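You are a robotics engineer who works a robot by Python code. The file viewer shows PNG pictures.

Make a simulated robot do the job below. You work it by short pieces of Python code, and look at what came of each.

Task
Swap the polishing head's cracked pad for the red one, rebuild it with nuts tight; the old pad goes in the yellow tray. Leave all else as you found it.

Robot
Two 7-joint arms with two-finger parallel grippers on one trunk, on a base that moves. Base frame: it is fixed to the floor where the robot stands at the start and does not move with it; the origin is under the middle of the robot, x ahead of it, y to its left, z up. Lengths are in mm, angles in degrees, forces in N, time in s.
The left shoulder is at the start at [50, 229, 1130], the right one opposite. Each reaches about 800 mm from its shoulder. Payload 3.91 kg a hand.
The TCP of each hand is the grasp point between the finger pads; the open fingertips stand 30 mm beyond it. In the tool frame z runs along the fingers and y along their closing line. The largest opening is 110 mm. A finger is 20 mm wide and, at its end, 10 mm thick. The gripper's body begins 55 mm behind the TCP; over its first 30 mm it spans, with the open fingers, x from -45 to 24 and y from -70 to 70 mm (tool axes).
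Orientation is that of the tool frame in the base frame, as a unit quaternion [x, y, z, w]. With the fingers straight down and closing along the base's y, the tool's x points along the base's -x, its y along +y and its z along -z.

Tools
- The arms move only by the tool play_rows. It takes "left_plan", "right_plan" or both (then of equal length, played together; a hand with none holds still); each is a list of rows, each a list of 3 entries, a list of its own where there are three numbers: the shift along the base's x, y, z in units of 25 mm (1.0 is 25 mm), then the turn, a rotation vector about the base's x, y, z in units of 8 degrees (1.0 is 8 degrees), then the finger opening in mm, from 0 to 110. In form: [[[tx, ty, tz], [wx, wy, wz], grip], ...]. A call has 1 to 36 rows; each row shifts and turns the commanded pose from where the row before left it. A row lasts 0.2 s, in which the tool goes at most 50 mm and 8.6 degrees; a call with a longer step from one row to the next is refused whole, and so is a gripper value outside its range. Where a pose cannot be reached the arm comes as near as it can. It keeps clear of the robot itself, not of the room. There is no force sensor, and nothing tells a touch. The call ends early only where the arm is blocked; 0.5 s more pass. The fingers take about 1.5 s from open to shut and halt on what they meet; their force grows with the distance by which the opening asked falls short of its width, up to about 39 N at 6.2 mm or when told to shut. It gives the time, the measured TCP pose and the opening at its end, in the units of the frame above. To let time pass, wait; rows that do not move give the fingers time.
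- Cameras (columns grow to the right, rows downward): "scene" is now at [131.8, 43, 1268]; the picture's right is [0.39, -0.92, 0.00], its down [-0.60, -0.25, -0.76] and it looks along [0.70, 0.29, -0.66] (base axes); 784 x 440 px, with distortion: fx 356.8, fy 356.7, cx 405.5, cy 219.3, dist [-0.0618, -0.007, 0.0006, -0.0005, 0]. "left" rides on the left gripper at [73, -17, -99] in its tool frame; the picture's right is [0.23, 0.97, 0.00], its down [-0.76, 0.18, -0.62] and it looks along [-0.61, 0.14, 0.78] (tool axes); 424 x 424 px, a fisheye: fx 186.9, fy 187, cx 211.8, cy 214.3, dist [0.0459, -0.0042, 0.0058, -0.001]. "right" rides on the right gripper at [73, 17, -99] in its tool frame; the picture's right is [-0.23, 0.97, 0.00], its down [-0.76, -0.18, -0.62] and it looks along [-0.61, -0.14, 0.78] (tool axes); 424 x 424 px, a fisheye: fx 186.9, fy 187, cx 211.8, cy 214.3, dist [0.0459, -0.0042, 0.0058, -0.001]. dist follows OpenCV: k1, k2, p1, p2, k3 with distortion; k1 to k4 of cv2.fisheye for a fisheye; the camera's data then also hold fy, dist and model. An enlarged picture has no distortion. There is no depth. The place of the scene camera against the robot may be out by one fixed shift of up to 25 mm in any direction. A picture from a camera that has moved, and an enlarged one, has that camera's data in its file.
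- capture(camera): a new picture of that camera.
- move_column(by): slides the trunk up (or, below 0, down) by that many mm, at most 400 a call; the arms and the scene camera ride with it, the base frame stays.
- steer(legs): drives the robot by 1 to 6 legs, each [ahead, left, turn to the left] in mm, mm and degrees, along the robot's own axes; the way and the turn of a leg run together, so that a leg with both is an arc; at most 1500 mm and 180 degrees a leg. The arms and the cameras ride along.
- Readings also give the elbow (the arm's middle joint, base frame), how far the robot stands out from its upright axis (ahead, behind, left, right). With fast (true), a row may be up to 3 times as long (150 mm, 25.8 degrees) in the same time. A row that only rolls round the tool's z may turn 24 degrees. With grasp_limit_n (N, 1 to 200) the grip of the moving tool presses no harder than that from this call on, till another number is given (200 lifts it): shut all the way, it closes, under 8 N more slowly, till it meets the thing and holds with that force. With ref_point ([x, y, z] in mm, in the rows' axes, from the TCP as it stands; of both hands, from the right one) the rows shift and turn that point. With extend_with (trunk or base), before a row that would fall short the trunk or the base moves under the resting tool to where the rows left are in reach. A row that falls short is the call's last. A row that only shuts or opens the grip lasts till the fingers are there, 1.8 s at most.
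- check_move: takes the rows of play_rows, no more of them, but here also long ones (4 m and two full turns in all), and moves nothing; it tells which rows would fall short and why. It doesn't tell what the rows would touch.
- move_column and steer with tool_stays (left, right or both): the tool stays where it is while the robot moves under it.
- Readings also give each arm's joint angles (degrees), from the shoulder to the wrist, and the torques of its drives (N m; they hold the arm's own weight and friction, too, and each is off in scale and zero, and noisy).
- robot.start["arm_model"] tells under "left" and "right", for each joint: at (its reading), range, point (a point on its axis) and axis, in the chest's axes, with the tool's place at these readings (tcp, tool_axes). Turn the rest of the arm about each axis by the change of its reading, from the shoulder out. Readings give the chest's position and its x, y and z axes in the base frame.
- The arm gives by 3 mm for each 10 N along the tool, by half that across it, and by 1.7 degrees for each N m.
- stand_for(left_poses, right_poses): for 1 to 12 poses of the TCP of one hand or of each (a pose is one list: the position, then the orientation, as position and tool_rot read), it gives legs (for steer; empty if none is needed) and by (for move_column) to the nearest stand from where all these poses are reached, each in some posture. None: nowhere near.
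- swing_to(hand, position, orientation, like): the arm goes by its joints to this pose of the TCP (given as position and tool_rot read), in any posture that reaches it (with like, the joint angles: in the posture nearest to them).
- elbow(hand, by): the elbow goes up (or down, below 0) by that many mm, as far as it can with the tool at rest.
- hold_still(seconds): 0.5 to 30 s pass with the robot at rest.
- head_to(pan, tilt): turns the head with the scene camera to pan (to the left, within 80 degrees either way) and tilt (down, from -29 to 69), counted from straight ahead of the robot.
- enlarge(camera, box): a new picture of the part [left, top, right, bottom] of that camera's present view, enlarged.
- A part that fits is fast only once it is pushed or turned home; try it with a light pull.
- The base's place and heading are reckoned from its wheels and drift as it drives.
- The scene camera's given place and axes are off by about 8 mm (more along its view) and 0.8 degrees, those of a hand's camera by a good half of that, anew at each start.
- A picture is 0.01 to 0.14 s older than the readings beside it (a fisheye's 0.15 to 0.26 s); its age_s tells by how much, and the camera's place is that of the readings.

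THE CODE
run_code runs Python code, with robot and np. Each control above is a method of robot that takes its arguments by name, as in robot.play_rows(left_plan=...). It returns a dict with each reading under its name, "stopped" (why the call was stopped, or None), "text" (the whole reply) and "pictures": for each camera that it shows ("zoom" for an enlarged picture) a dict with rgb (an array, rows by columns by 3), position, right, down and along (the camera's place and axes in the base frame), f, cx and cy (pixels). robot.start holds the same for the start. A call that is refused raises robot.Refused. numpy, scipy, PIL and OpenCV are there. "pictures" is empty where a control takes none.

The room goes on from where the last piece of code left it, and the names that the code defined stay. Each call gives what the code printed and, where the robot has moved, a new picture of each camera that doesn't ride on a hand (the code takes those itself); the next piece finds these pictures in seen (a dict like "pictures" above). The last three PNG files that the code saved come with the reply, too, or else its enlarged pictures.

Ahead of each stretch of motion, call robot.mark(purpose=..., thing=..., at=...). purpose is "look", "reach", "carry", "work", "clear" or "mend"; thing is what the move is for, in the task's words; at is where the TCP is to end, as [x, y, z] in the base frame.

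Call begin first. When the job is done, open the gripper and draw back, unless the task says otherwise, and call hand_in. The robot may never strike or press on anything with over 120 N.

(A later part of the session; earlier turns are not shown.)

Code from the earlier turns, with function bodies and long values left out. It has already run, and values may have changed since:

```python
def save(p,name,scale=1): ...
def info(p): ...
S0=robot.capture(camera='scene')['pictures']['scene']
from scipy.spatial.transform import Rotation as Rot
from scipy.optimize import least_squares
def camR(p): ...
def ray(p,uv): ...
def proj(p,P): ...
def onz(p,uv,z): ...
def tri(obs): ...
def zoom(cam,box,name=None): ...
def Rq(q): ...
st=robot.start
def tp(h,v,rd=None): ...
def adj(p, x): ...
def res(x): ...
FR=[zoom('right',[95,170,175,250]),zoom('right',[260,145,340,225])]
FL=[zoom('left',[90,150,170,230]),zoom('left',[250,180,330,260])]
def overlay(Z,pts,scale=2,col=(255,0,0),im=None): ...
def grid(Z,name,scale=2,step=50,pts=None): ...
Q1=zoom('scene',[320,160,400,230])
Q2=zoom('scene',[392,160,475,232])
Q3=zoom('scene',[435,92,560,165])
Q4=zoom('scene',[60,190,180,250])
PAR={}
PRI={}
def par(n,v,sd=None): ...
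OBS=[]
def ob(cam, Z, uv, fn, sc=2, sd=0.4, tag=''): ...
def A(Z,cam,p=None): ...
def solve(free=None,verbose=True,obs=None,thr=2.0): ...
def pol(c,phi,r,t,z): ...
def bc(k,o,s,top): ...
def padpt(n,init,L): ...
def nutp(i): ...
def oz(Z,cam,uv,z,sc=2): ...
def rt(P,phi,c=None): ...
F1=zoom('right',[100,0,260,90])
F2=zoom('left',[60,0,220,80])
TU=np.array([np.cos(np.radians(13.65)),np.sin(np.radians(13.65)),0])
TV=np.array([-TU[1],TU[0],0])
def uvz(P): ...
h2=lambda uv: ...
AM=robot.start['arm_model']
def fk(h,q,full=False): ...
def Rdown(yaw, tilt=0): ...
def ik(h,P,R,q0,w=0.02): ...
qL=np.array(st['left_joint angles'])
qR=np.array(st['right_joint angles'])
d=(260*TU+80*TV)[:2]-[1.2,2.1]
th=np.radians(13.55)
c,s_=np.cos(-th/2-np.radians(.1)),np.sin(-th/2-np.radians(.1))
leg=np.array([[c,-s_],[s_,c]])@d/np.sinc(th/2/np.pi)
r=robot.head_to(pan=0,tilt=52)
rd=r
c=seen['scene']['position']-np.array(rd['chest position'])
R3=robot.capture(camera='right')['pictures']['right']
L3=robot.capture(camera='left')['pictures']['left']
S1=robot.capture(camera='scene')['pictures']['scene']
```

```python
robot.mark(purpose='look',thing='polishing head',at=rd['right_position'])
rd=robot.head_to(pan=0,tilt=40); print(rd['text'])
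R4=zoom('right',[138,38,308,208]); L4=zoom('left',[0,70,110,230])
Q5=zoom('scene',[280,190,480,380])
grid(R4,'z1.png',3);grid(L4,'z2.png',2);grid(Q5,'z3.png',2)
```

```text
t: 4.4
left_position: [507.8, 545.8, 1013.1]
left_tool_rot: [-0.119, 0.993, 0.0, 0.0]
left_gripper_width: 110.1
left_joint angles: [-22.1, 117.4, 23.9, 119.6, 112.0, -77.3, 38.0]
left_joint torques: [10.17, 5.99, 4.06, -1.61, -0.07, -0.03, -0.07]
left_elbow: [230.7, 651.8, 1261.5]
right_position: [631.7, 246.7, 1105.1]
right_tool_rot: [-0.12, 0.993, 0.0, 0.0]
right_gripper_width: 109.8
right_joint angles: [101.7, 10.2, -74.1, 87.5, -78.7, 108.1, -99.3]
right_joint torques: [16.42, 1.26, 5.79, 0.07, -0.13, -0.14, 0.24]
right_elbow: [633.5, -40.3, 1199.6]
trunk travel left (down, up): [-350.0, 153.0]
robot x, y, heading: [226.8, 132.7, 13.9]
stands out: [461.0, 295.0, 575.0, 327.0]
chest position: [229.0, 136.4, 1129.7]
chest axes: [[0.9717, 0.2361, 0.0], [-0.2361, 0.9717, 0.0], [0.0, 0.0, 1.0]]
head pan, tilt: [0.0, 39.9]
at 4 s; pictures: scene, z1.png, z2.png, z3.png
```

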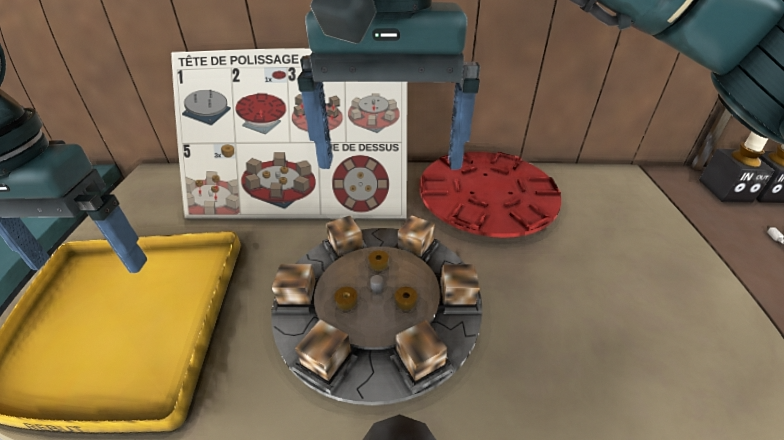

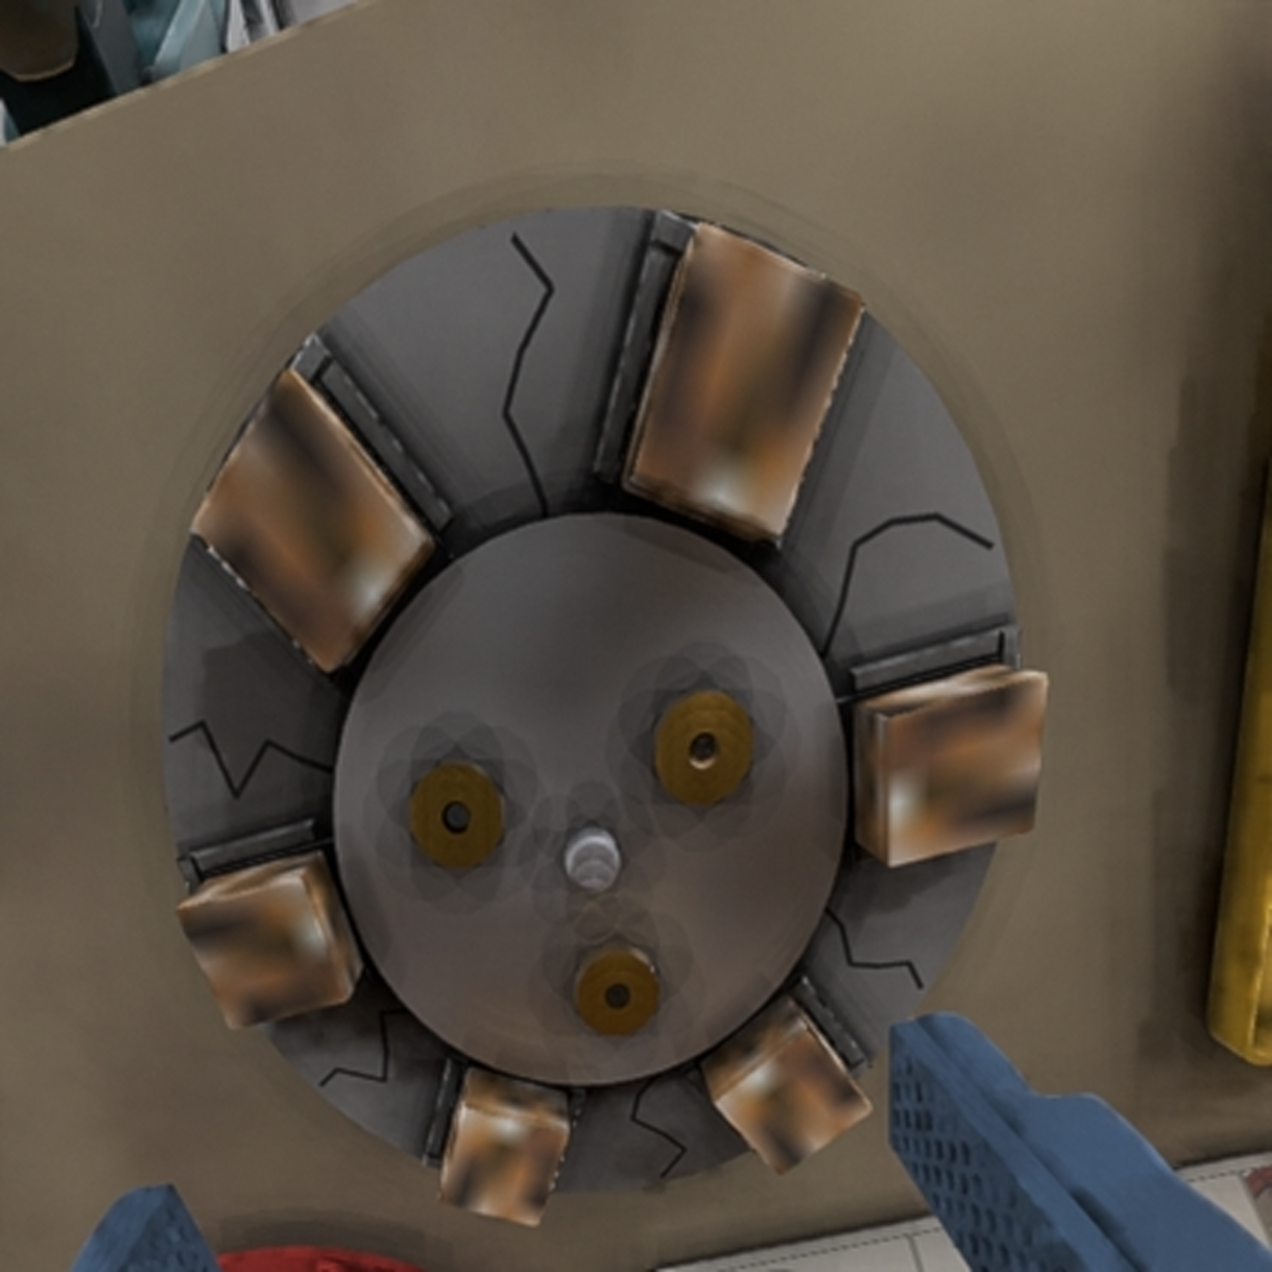

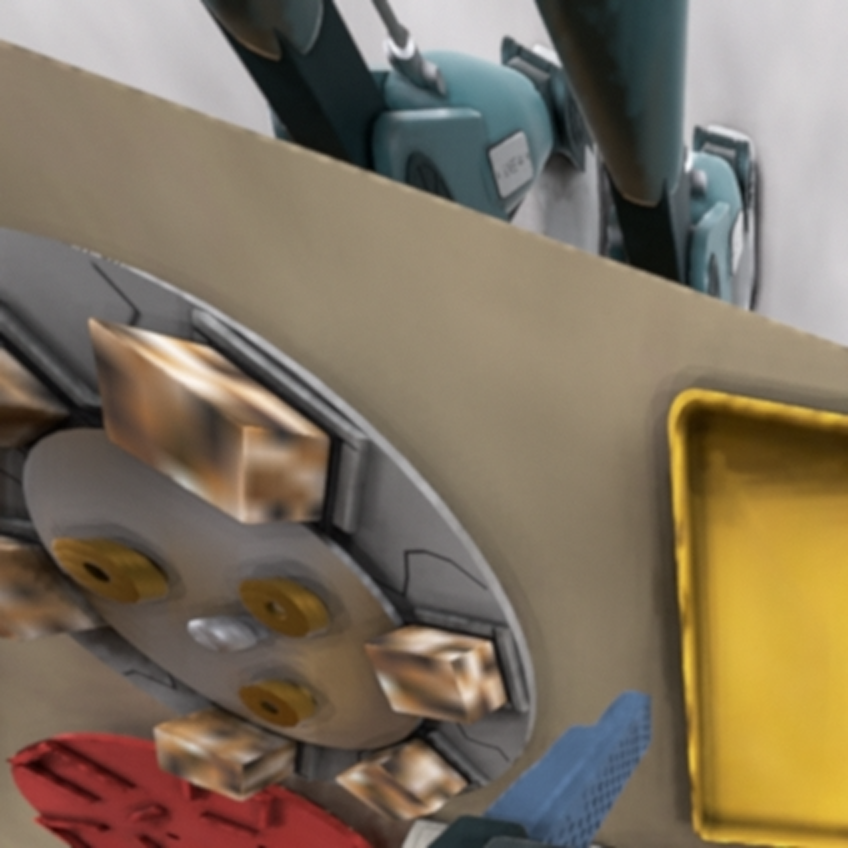

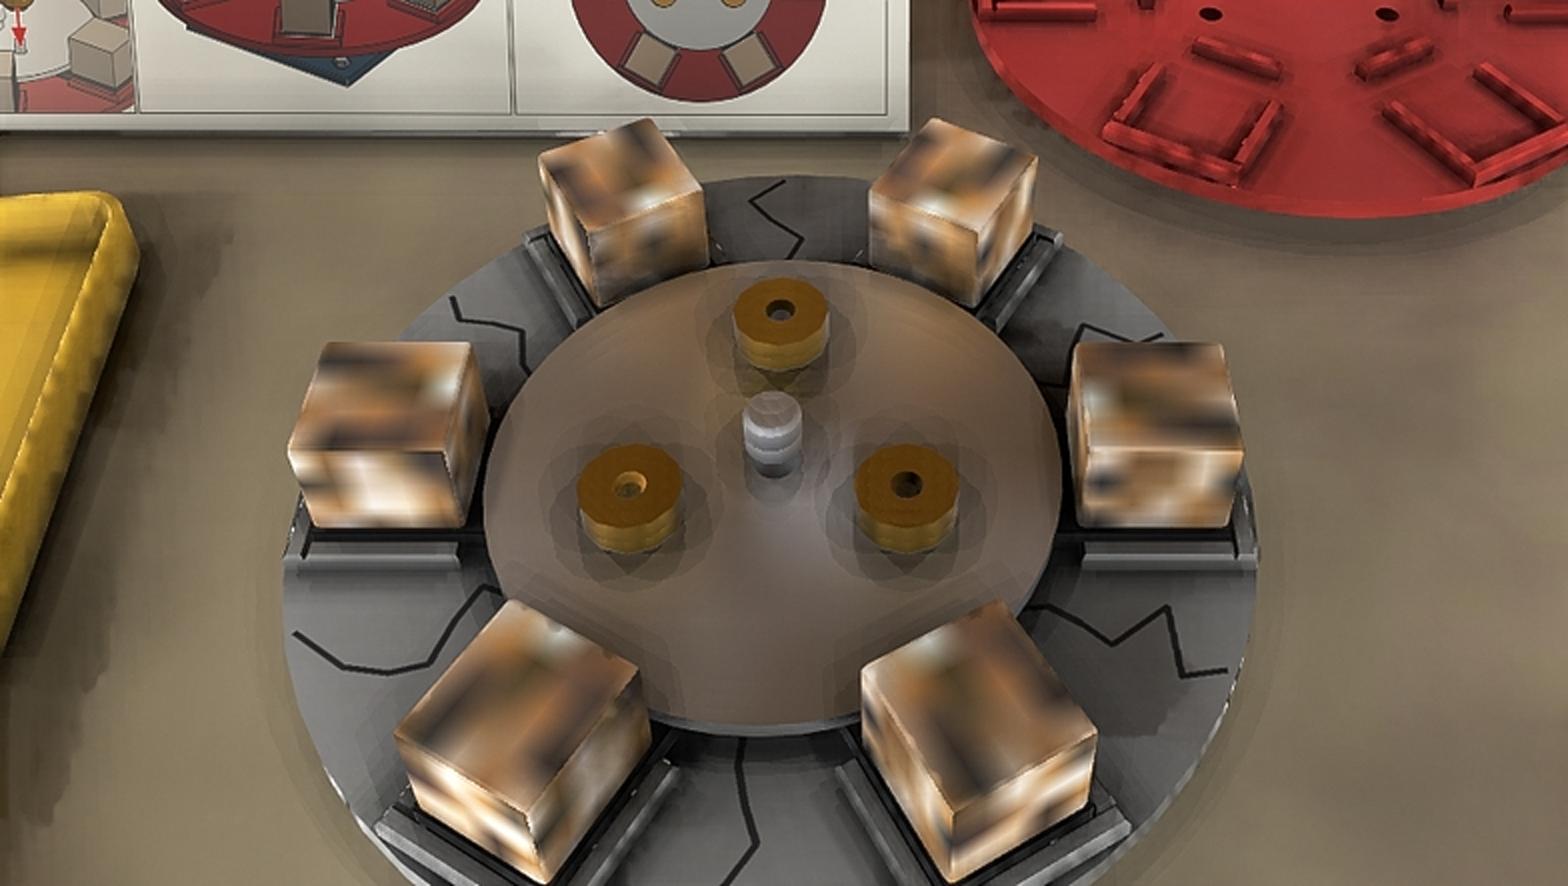

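```python
Q6=zoom('scene',[415,145,570,245]); grid(Q6,'z1.png',2)
Q7=zoom('scene',[305,120,480,180]); grid(Q7,'z2.png',2)
Q8=zoom('scene',[0,215,160,285]); grid(Q8,'z3.png',2)
rd1=rd
```

```text
at 4 s; pictures: z1.png, z2.png, z3.png
```

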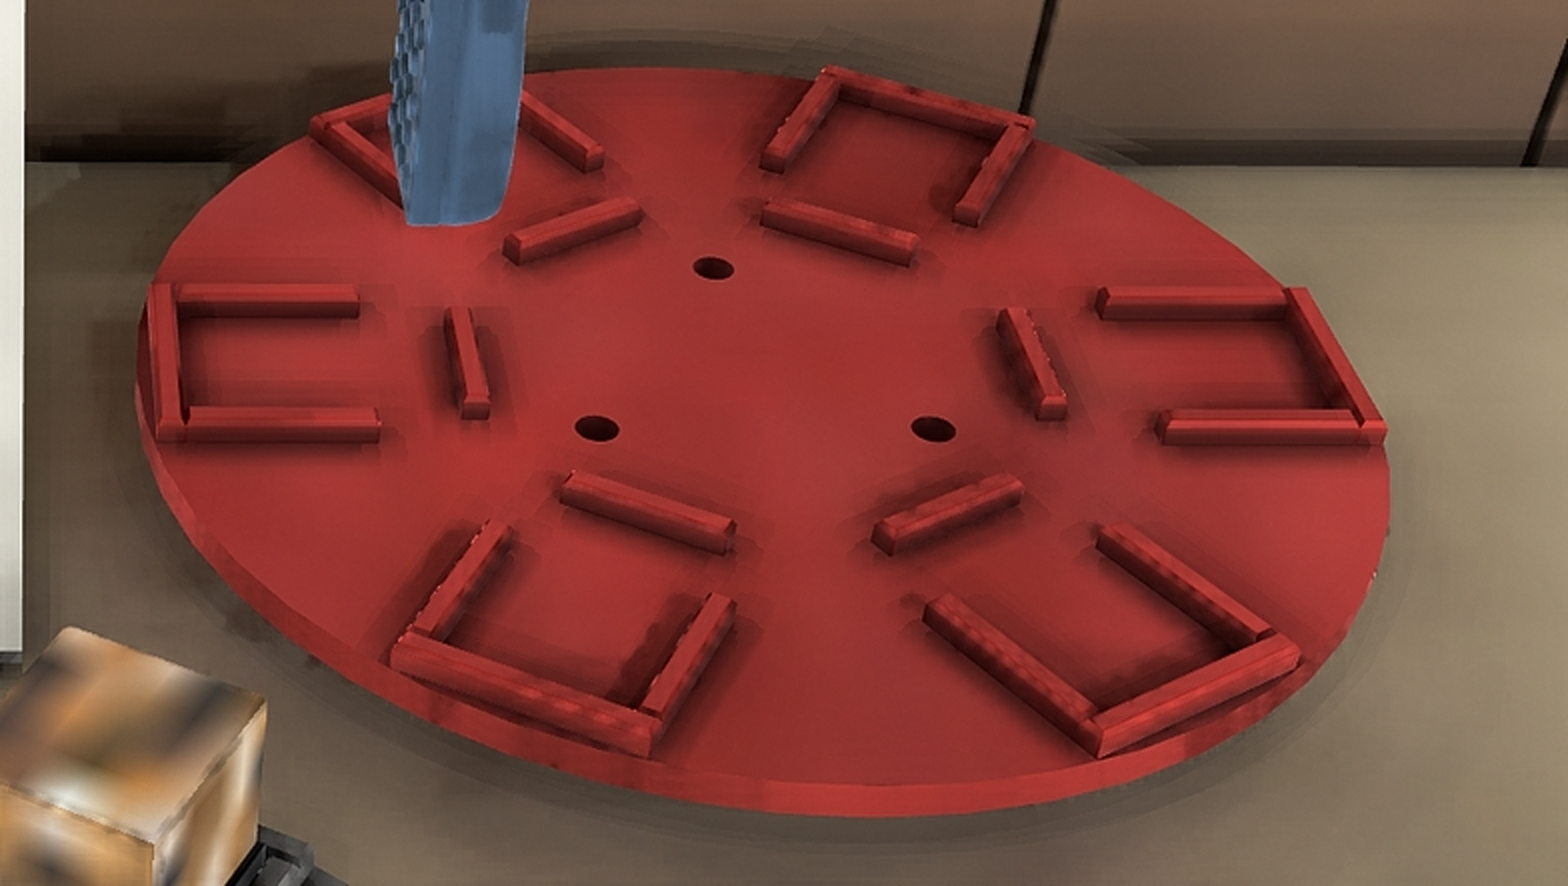

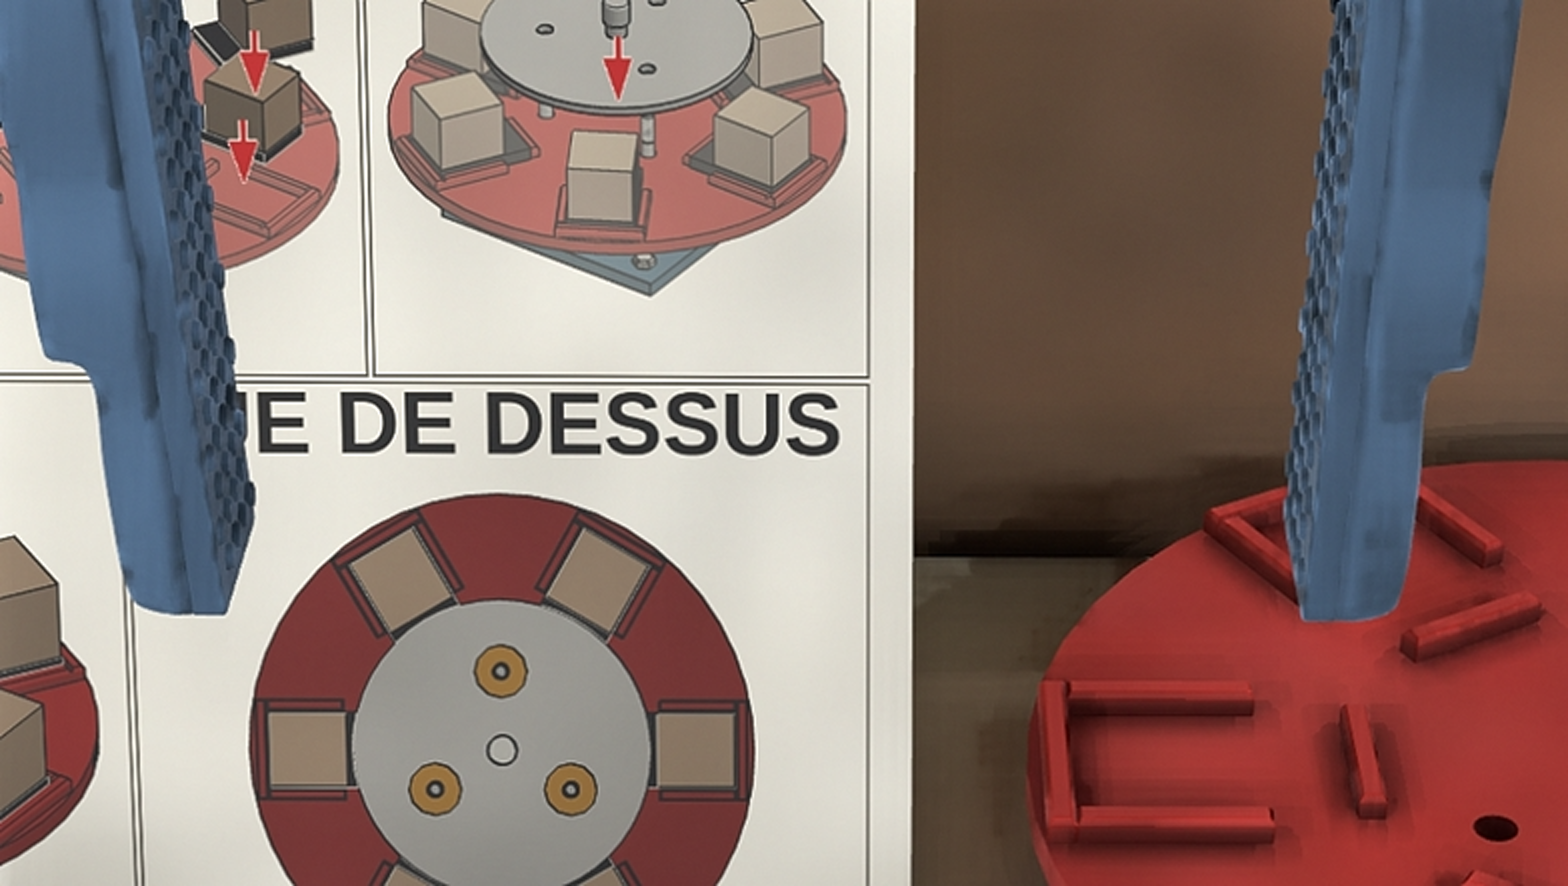

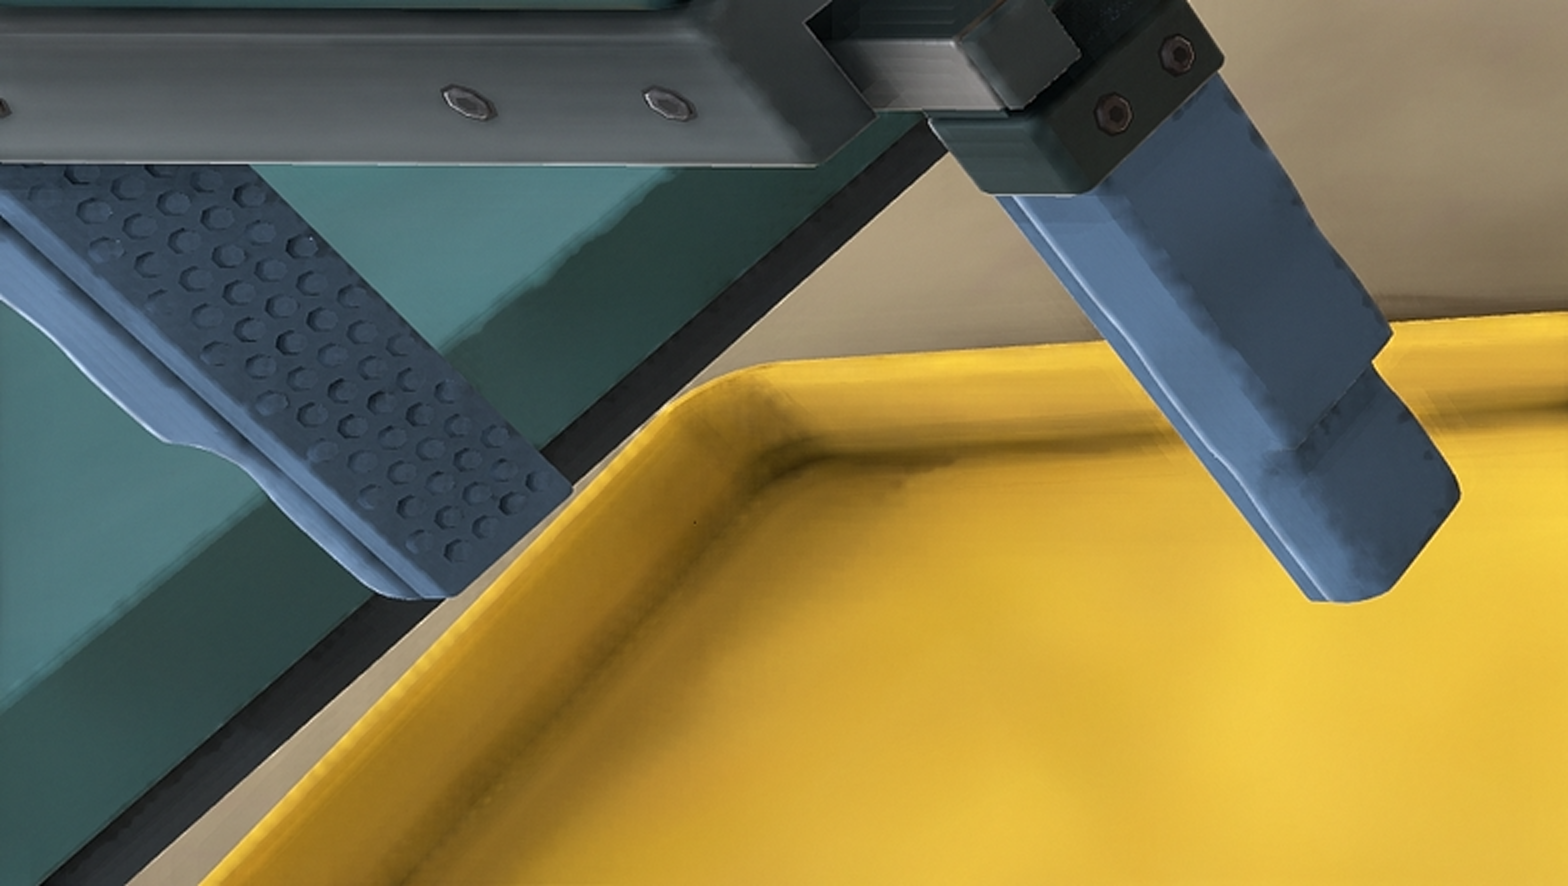

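```python
import inspect
def solve(free=None,verbose=True,obs=None,thr=2.5):
    obs=OBS if obs is None else obs
    names=free or list(PAR)
    pre=[]
    for o in obs:
        R=camR(o['Z']); d=ray(o['Z'],o['uv'])[0]@R
        e1=np.cross([0,1,0],d);e1/=np.linalg.norm(e1);e2=np.cross(d,e1)
        pre.append((R,np.array([e1,e2]),np.array(o['Z']['position'])))
    cams={o['cam'] for o in obs}
    def unpack(x):
        p=dict(PAR);i=0
        for n in names: k=len(PAR[n]);p[n]=x[i:i+k];i+=k
        return p
    def f(x):
        p=unpack(x);r=[]
        Rc={c:Rot.from_rotvec(np.radians(p['c_'+c][3:])).as_matrix() for c in cams}
        for o,(R,E,pos) in zip(obs,pre):
            X=o['fn'](p); c=((X-pos)@R-p['c_'+o['cam']][:3])@Rc[o['cam']]
            r.append(E@c/o['sd'])
        r=np.concatenate(r)
        return np.concatenate([r]+[(p[n]-PRI[n][0])/PRI[n][1] for n in names if n in PRI])
    x0=np.concatenate([PAR[n] for n in names])
    s=least_squares(f,x0,loss='soft_l1',f_scale=2.0,x_scale='jac')
    p=unpack(s.x)
    for n in names: PAR[n]=p[n].copy()
    J=s.jac; C=np.linalg.pinv(J.T@J); sd=np.sqrt(np.diag(C)); i=0
    if verbose:
        for n in names:
            k=len(PAR[n])
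            if not n.startswith('_'): print(n,PAR[n],'+-',sd[i:i+k])
            i+=k
        r=s.fun[:2*len(obs)].reshape(-1,2); print('rms',np.sqrt((r**2).mean()))
        for o,e in zip(obs,r):
            if np.linalg.norm(e)>thr: print('  off',o['cam'],o['tag'],o['uv'],e*o['sd'])
PAR['c_scene0']=PAR['c_scene'].copy();PRI['c_scene0']=PRI['c_scene']
par('drift',[0,0,0,0],[10,10,1,1.5])
def old(fn):
    def g(p):
        X=fn(p); d=p['drift']; a=np.radians(d[2]); v=X[:2]-[626,263]
        return np.array([626+d[0]+v[0]*np.cos(a)-v[1]*np.sin(a),263+d[1]+v[0]*np.sin(a)+v[1]*np.cos(a),X[2]+d[3]])
    return g
# red pad model
par('rc',[937,135,860]);par('rphi',[-76.4]);par('rib',[131,26.5,59,65,17]) # outer r, outer half width, inner rib r_in, r_out, half length
def rp(k,ri,ti,s): return lambda p: pol(p['rc'],p['rphi'][0]+60*k,p['rib'][ri],s*p['rib'][ti],p['rc'][2])
def rh(i): return lambda p: pol(p['rc'],p['rphi'][0]+210+120*i,p['nut'][0],0,p['rc'][2])
def op(k,s): return lambda p: pol(p['hc'],p['hphi'][0]+60*k,p['rib'][0],s*p['rib'][1],p['zpad'][0])
for Z,uv,k,s_ in[(Q2,(486,750),5,-1),(Q2,(861,654),5,1),(Q1,(751,697),4,1),(Q1,(466,533),4,-1)]: ob('scene',Z,uv,op(k,s_),2,.5,'oldrib')
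ob('scene',Q3,(595,442),rh(0),2,.5,'rh');ob('scene',Q3,(961,472),rh(1),2,.4,'rh')
for uv,k,s_ in[((127,417),3,1),((1456,522),0,-1),((1040,743),5,-1),((1283,692),5,1),((322,611),4,-1),((567,700),4,1)]: ob('scene',Q3,uv,rp(k,0,1,s_),2,.6,'rrib')
for o in OBS:
    if o['cam']=='scene': o['cam']='scene0'
    if o['tag']!='finger': o['fn']=old(o['fn'])
for cam,Z,sc,L in[('right',R4,3,[(4,1,1,1,(701,222)),(4,1,-1,1,(864,302)),(4,0,-1,1,(780,535)),(4,0,1,1,(630,472)),(5,1,-1,1,(291,370)),(5,1,1,1,(192,529)),(5,0,1,1,(329,672)),(5,0,-1,1,(428,542)),
 (0,1,-1,1,(179,908)),(0,1,1,1,(232,1030)),(0,0,1,1,(347,1002)),(0,0,-1,1,(305,873)),(1,1,-1,1,(441,1196)),(1,1,1,1,(538,1226)),(1,0,1,1,(567,1133)),(1,0,-1,1,(459,1104)),
 (2,1,-1,1,(781,1172)),(2,1,1,1,(872,1107)),(2,0,1,1,(810,1033)),(2,0,-1,1,(715,1102)),(3,1,-1,1,(1031,829)),(3,1,1,1,(1048,673)),(3,0,1,1,(886,714)),(3,0,-1,1,(890,866))]),
 ('scene',Q5,2,[(0,0,1,1,(1076,342)),(0,1,1,1,(1222,342)),(0,1,-1,1,(1244,451)),(0,0,-1,1,(1083,449)),(0,0,-1,0,(1080,527)),(0,1,-1,0,(1228,527)),(1,1,1,1,(931,118)),(1,1,-1,1,(1038,153)),(1,0,-1,1,(977,232)),(1,0,1,1,(869,192)),
 (2,1,1,1,(538,155)),(2,1,-1,1,(650,118)),(2,0,-1,1,(705,190)),(2,0,1,1,(589,233)),(3,1,-1,1,(326,342)),(3,0,-1,1,(470,342)),(3,0,1,1,(444,449)),(3,1,1,1,(288,450)),(3,1,1,0,(313,527)),(3,0,1,0,(463,527)),
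 (4,0,-1,1,(510,600)),(4,0,1,1,(638,666)),(4,1,1,1,(527,812)),(4,1,-1,1,(395,735)),(5,0,-1,1,(862,670)),(5,0,1,1,(999,600)),(5,1,1,1,(1097,734)),(5,1,-1,1,(954,813))]),
 ('left',L4,2,[(4,1,1,1,(89,319)),(4,1,-1,1,(244,426)),(4,0,-1,1,(244,521)),(3,0,1,1,(366,648)),(3,1,1,1,(453,659)),(3,1,-1,1,(466,722)),(3,0,-1,1,(393,709))])]:
    for k,o,s_,top,uv in L: ob(cam,Z,uv,bc(k,o,s_,top),sc,0.5,'nblk%d'%k)
for cam,Z,sc,L in[('right',R4,3,[(704,749),(456,817),(618,995)]),('scene',Q5,2,[(629,485),(906,485),(780,310)]),('left',L4,2,[(275,607),(96,571),(270,706)])]:
    for i,uv in enumerate(L): ob(cam,Z,uv,nutp(i),sc,.35,'nnut')
for cam,Z,sc,L in[('right',R4,3,{1:(514,235),2:(551,289),3:(507,414),4:(992,547),5:(170,740),6:(203,724),7:(236,794)}),('scene',Q5,2,{3:(756,843),4:(293,632),5:(1228,670),6:(1184,677),7:(1167,607)}),('left',L4,2,{4:(486,588),1:(94,263),2:(137,312)})]:
    for i,uv in L.items(): ob(cam,Z,uv,(lambda p,n='_k%d'%i:np.r_[p[n],p['zpad']]),sc,.4,'nk%d'%i)
for i,uv in enumerate([(597,428),(933,429),(713,268)]): ob('scene',Q6,uv,rh(i),2,.3,'nrh')
for uv,k,s_ in[((159,441),3,1),((1384,444),0,-1),((1099,759),5,-1),((1297,670),5,1),((392,668),4,-1),((649,757),4,1)]: ob('scene',Q6,uv,rp(k,0,1,s_),2,.5,'nrrib')
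for uv,k,ri,s_ in[((462,418),3,3,1),((489,418),3,2,1),((1037,419),0,2,-1),((1065,419),0,3,-1)]: ob('scene',Q6,uv,rp(k,ri,4,s_),2,.4,'inrib')
for Z,h,v,uv in[(Q7,'right',[10,54.9,30],(228,615)),(Q7,'right',[10,-54.9,30],(1302,622)),(Q8,'left',[10,55,30],(451,600)),(Q8,'left',[-10,55,30],(576,492)),(Q8,'left',[10,-55,30],(1311,603))]:
    ob('scene',Z,uv,(lambda p,P=tp(h,v,rd1):P),2,.7,'finger')
solve()
```

```text
c_scene [-0.03 23.94  2.7  -0.38  0.36 -0.27] +- [0.77 0.76 0.63 0.1  0.1  0.07]
c_left [-0.39 -2.31 -2.42 -0.11  0.19 -0.16] +- [0.41 0.44 0.49 0.12 0.11 0.07]
c_right [2.07 0.86 5.03 0.06 0.36 0.34] +- [0.44 0.41 0.53 0.11 0.1  0.07]
hc [625.59 265.72] +- [0.51 0.29]
hphi [-76.07] +- [0.12]
zpad [875.22] +- [0.71]
blk [ 82.91 122.93  18.76 915.83 883.66] +- [0.22 0.27 0.07 0.64 0.69]
ztab [818.68] +- [3.31]
tFL [301.43 796.53] +- [1.31 5.59]
tFR [ 585.26 -355.65] +- [3.07 3.52]
nut [ 41.73 134.1  904.67] +- [0.13 0.19 0.68]
zknob [909.54] +- [0.96]
c_scene0 [ 0.23 22.89  2.66 -0.32  0.35 -0.27] +- [0.91 0.62 0.68 0.07 0.1  0.07]
drift [ 0.16 -2.5  -0.23  0.89] +- [0.56 0.42 0.08 0.49]
rc [937.62 138.58 858.77] +- [1.61 0.8  1.1 ]
rphi [-75.99] +- [0.13]
rib [130.65  26.43  58.99  64.9   17.44] +- [0.35 0.18 0.34 0.35 0.4 ]
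rms 0.9112506402179446
  off scene0 blk0 [579.75 137.25] [-1.15 -0.06]
  off scene0 blk2 [353.  52.] [-0.04 -1.01]
  off right blk3 [198.25 265.25] [ 0.51 -1.04]
  off right nblk1 [146.67 398.33] [-0.64  1.95]
  off right nblk1 [152.67 367.67] [1.96 0.37]
  off right nblk2 [269.67 344.  ] [-0.69 -1.85]
  off scene nblk0 [541.25 224.25] [1.36 0.48]
  off left nblk3 [182.75 323.75] [-1.16 -2.58]
  off left nblk3 [226.25 329.25] [-1.05  0.92]
  off left nblk3 [232.75 360.75] [2.68 0.61]
at 4 s; pictures: none, as the robot has not moved
```

```python
par('edge',[482,13.9])
def edgeob(cam,Z,uv,sc,isold,n,du=0,dz=0):
    P=oz(Z,cam,[uv],818,sc)[0]; par(n,[P@TV])
    fn=lambda p: pol([0,0],p['edge'][1],p['edge'][0]+du,p[n][0],p['ztab'][0]+dz)
    ob(cam,Z,uv,old(fn) if isold else fn,sc,.6,n)
for j,(cam,Z,uv,sc,o) in enumerate([('right',R4,(10,148),3,0),('right',R4,(360,2),3,0),('left',L4,(0,42),2,0),('left',L4,(510,220),2,0),('left',L4,(847,347),2,0),('scene0',Q4,(300,549),2,1),('scene0',Q4,(700,605),2,1),('scene0',Q4,(1500,706),2,1),('left',FL[0],(100,252),2,1),('left',FL[0],(780,250),2,1),('right',FR[0],(650,248),2,1)]):
    edgeob(cam,Z,uv,sc,o,'_e%d'%j,0.3,-0.5)
OBS[:]=[o for o in OBS if not(o['tag']=='nblk3' and o['cam']=='left')]
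solve(thr=5)
CMD={h:dict(p=np.array(rd[h+'_position'],float),R=Rq(rd[h+'_tool_rot']),g=110.) for h in('left','right')}
def yawof(R): return np.degrees(np.arctan2(-R[1,0],-R[0,0]))
for h in CMD: CMD[h]['yaw']=yawof(CMD[h]['R'])
def show(r,hs=('right',)):
    if r.get('stopped'): print('STOPPED',r['stopped'])
    for h in hs:
        R=Rq(r[h+'_tool_rot']); e=np.degrees(Rot.from_matrix(R@CMD[h]['R'].T).as_rotvec())
        print(h,'t',r['t'],'pos',r[h+'_position'],'err',np.array(r[h+'_position'])-CMD[h]['p'],'yaw %.1f'%CMD[h]['yaw'],'roterr',e,'w',r[h+'_gripper_width'],'q',r[h+'_joint angles'],'tq',r[h+'_joint torques'][4:],'chest',r['chest position'])
def rows_from(h,poses,start=None):
    # poses: list of (p,yaw,grip[,R])
    c=start or CMD[h]; p,R=c['p'],c['R']; rows=[]
    for q in poses:
        p2=np.array(q[0],float); R2=q[3] if len(q)>3 else Rdown(q[1])
        w=np.degrees(Rot.from_matrix(R2@R.T).as_rotvec())
        rows.append([((p2-p)/25).tolist(),(w/8).tolist(),float(q[2])]); p,R=p2,R2
    return rows,dict(p=p,R=R,g=float(poses[-1][2]),yaw=float(poses[-1][1]))
def play(h,poses,quiet=False,check=False,**kw):
    global rd
    if check:
        for i in range(0,1):
            rows,_=rows_from(h,poses[:36]); print(robot.check_move(**{h+'_plan':rows})['text'])
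        return
    for i in range(0,len(poses),36):
        rows,end=rows_from(h,poses[i:i+36])
        rd=robot.play_rows(**{h+'_plan':rows},**kw); CMD[h]=end
        if rd.get('stopped'): print(rd['text']); show(rd,(h,)); raise RuntimeError('stopped')
    if not quiet: show(rd,(h,))
    return rd
def path(h,wps,vmax=40,wmax=8.3,acc=14,blend=25,vend=3,start=None):
    # wps: (p,yaw,grip); rounded polyline, eased at both ends
    c=start or CMD[h]
    W=[np.r_[c['p'],c['yaw'],c['g']]]+[np.r_[np.array(p,float),y,g] for p,y,g in wps]
    ln=lambda d:max(np.linalg.norm(d[:3]),abs(d[3])*vmax/wmax,1e-6)
    pts=[W[0]]
    for i in range(1,len(W)-1):
        a,b,d=W[i-1],W[i],W[i+1]
        s0=b+(a-b)*min(blend/ln(a-b),.5); s1=b+(d-b)*min(blend/ln(d-b),.5)
        pts+=[(1-t)**2*s0+2*t*(1-t)*b+t*t*s1 for t in np.linspace(0,1,9)]
    pts.append(W[-1]); pts=np.array(pts)
    S=np.r_[0,np.cumsum([ln(d) for d in np.diff(pts,axis=0)])]; L=S[-1]
    ss=np.linspace(0,L,400); v=np.minimum(vmax,np.minimum(np.sqrt(2*acc*ss+16),np.sqrt(2*acc*.6*(L-ss)+vend**2)))
    T=np.r_[0,np.cumsum(np.diff(ss)/((v[1:]+v[:-1])/2))]; n=max(1,int(np.ceil(T[-1])))
    sk=np.interp(np.linspace(0,T[-1],n+1)[1:],T,ss)
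    out=np.array([np.interp(sk,S,pts[:,j]) for j in range(5)]).T
    return [(o[:3],o[3],float(np.clip(o[4],0,110))) for o in out]
def roll(h,dyaw,g=None,dz=0,step=23,start=None):
    c=start or CMD[h]; n=int(np.ceil(abs(dyaw)/step)); g=c['g'] if g is None else g
    return [(c['p']+[0,0,dz*(i+1)/n],c['yaw']+dyaw*(i+1)/n,g) for i in range(n)]
def endof(poses): q=poses[-1]; return dict(p=np.array(q[0],float),yaw=q[1],g=q[2],R=q[3] if len(q)>3 else Rdown(q[1]))
def hold(h,g,n=1,start=None):
    c=start or CMD[h]; return [(c['p'],c['yaw'],g,c['R'])]*n
NUT=[nutp(i)(PAR) for i in range(3)]; print(NUT, CMD['right']['yaw'])
ps=path('right',[(NUT[1]+[0,0,50],-70,36)]); print(len(ps)); play('right',ps,check=True)
```

```text
c_scene [ 0.   23.91  2.66 -0.37  0.36 -0.27] +- [0.77 0.75 0.63 0.1  0.1  0.07]
c_left [-0.28 -2.33 -2.38 -0.11  0.16 -0.17] +- [0.41 0.43 0.48 0.12 0.1  0.07]
c_right [2.11 0.84 4.97 0.05 0.34 0.33] +- [0.44 0.4  0.53 0.11 0.1  0.07]
hc [625.58 265.68] +- [0.5 0.3]
hphi [-76.06] +- [0.12]
zpad [875.31] +- [0.72]
blk [ 82.9  122.93  18.77 915.92 883.76] +- [0.22 0.27 0.07 0.65 0.7 ]
ztab [820.62] +- [1.01]
tFL [300.91 793.  ] +- [1.08 2.27]
tFR [ 584.24 -354.06] +- [1.82 2.07]
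nut [ 41.73 134.1  904.78] +- [0.13 0.19 0.69]
zknob [909.64] +- [0.97]
c_scene0 [ 0.06 22.9   2.72 -0.31  0.37 -0.27] +- [0.89 0.62 0.67 0.07 0.1  0.07]
drift [ 0.18 -2.55 -0.26  0.81] +- [0.53 0.4  0.07 0.5 ]
rc [937.55 138.59 858.93] +- [1.6  0.79 1.09]
rphi [-75.98] +- [0.13]
rib [130.63  26.43  58.98  64.89  17.43] +- [0.35 0.18 0.34 0.35 0.4 ]
edge [483.51  14.01] +- [0.69 0.11]
rms 0.8109806842729476
[array([596.54, 295.65, 904.78]), array([614.15, 225.54, 904.78]), array([666.06, 275.84, 904.78])] 13.781096643877868
14
every row is in reach
at 4 s; pictures: scene
```

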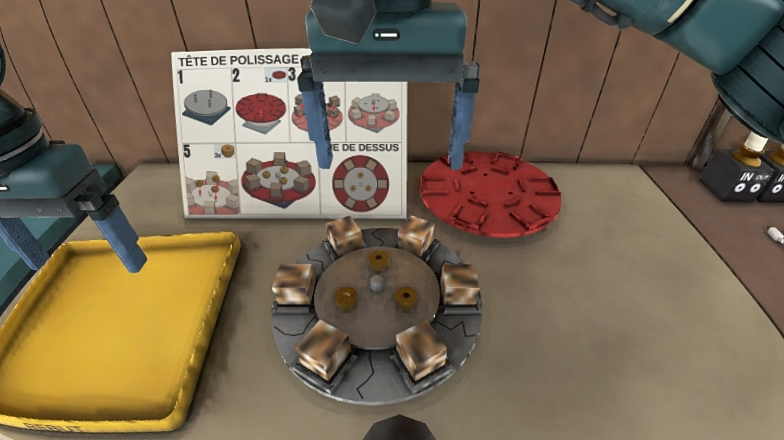

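```python
robot.mark(purpose='reach',thing='first nut',at=(NUT[1]+[0,0,19.5]).tolist())
play('right',ps)
def zat(cam,P,half,name=None,sc=2):
    # enlarged picture round a world point; half in mm
    F=robot.capture(camera=cam)['pictures'][cam]; Fa=A(F,cam)
    u=proj(Fa,P)[0]; d=np.linalg.norm(np.array(P)-Fa['position']); hp=half/d*F['f']
    Hh,Ww=F['rgb'].shape[:2]
    hx=hp*(784/440 if cam=='scene' else 1)
    b=[max(0,u[0]-hx),max(0,u[1]-hp),min(Ww,u[0]+hx),min(Hh,u[1]+hp)]
    Z=zoom(cam,np.round(b)); 
    if name: grid(Z,name,sc)
    return Z
N1a=zat('right',PAR['hc'].tolist()+[905],68,'z1.png',3); rdN1a=rd
N1s=zat('scene',NUT[1]+[0,15,10],50,'z2.png',2)
```

```text
right t 7.8 pos [614.3, 223.1, 955.4] err [ 0.15 -2.44  0.62] yaw -70.0 roterr [-0.35  0.1  -0.3 ] w 36.2 q [100.2, 16.6, -98.4, 102.8, -81.5, 82.8, -11.1] tq [-0.16, -0.07, 0.17] chest [229.0, 136.4, 1130.2]
at 8 s; pictures: scene, z1.png, z2.png
```

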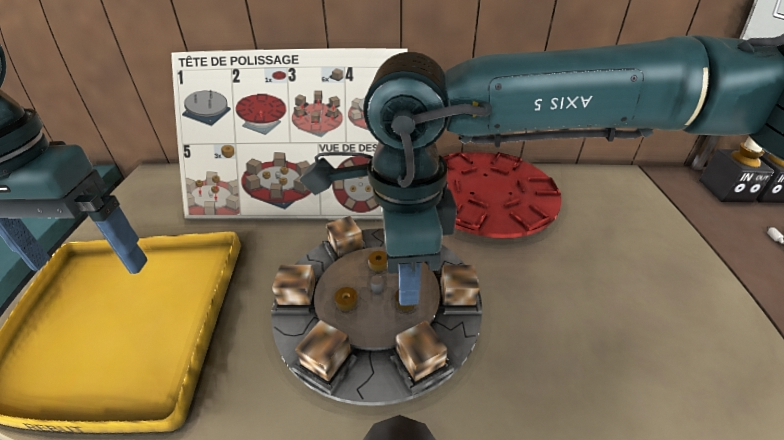

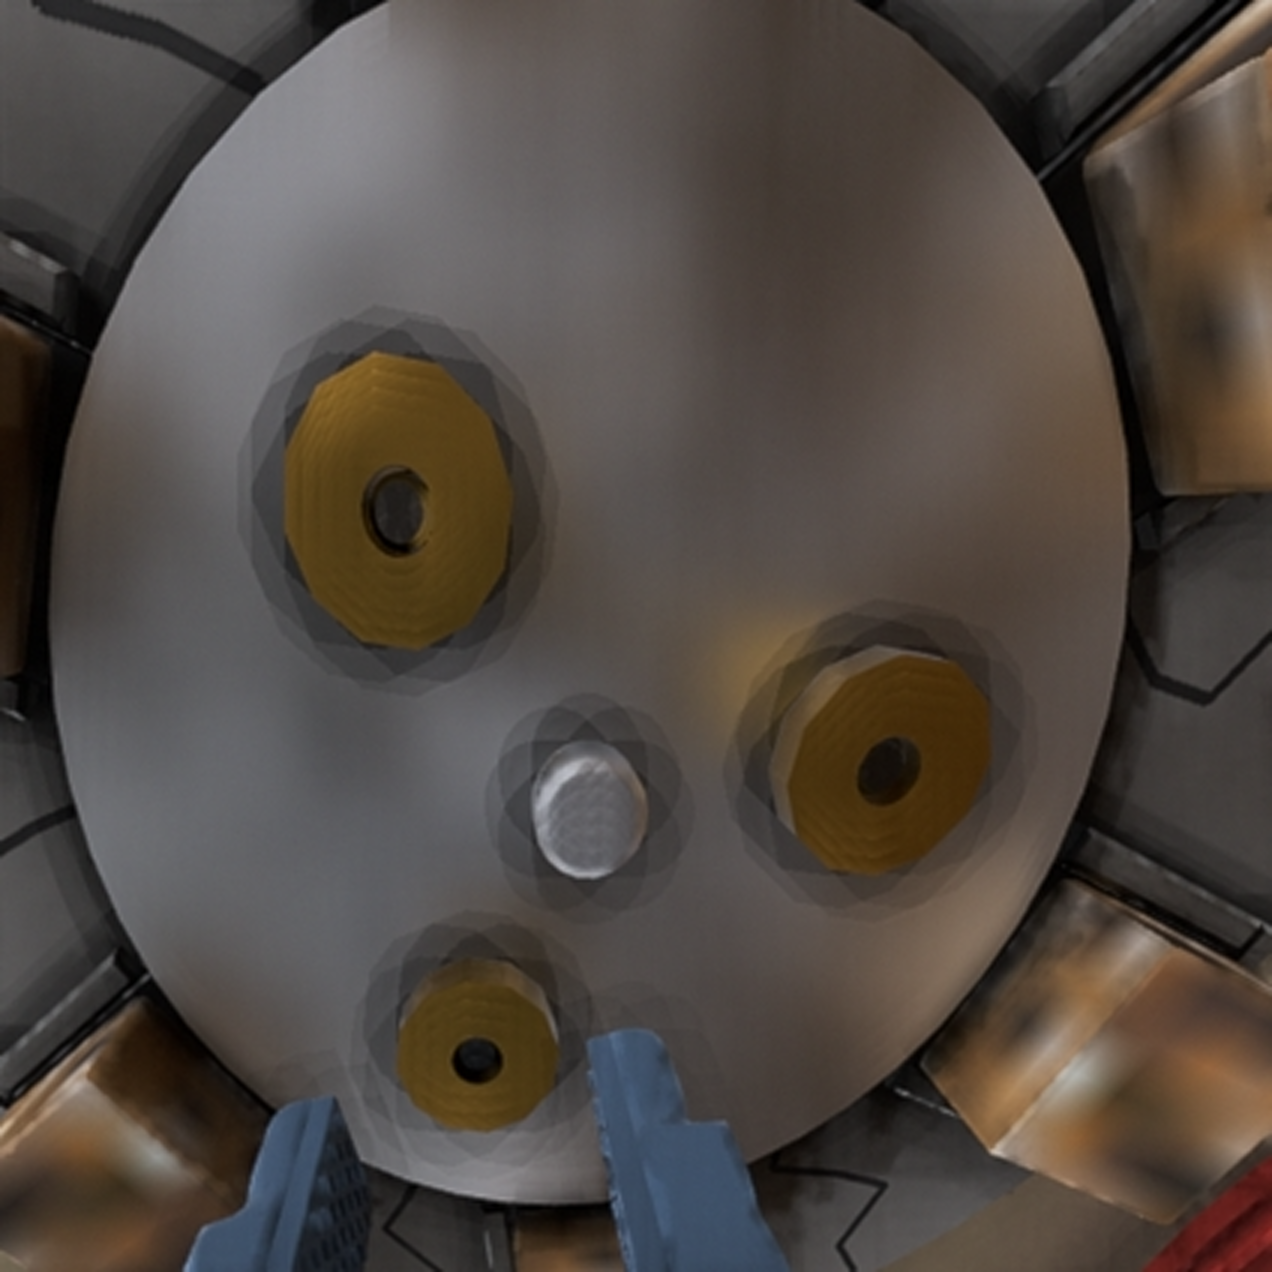

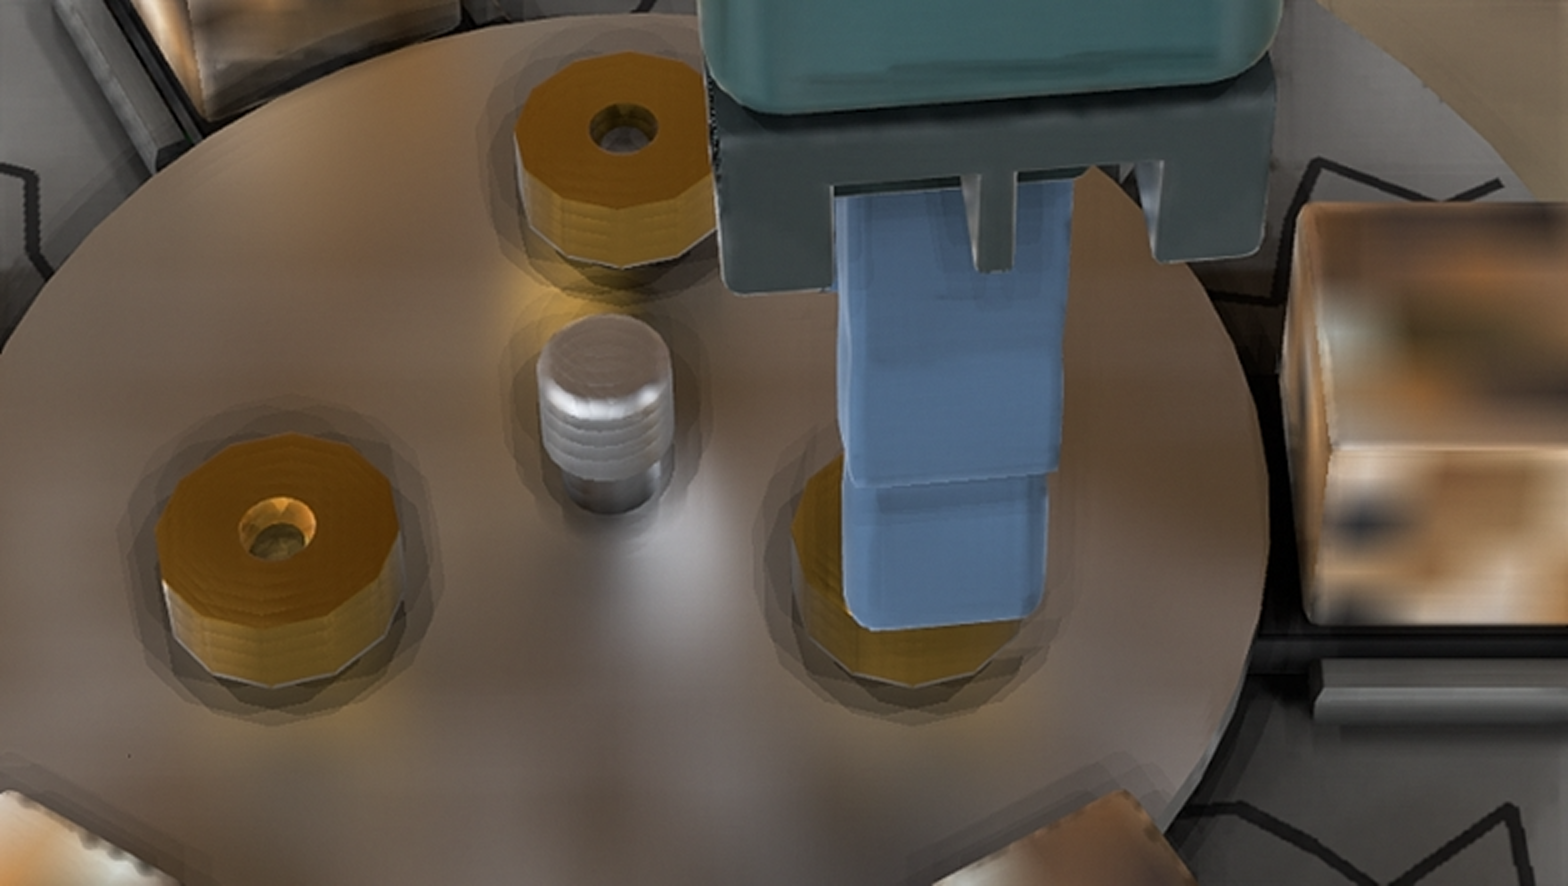

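```python
for i,uv in enumerate([(397,510),(478,1060),(889,770)]): ob('right',N1a,uv,nutp(i),3,.25,'h1nut')
ob('scene',N1s,(277,528),nutp(0),2,.3,'h1nut');ob('scene',N1s,(623,128),nutp(2),2,.3,'h1nut')
play('right',roll('right',-171))
N1b=zat('right',NUT[1]+[-5,15,0],68,'z1.png',3); rdN1b=rd
N1t=zat('scene',NUT[1]+[0,15,10],50,'z2.png',2)
```

```text
right t 9.8 pos [614.8, 225.5, 955.0] err [ 0.65 -0.04  0.22] yaw -241.0 roterr [ 0.1  -0.06 -0.34] w 36.2 q [109.4, 14.6, -108.6, 103.1, -74.1, 73.2, 158.0] tq [-0.04, -0.03, 0.2] chest [229.0, 136.4, 1129.5]
at 10 s; pictures: scene, z1.png, z2.png
```

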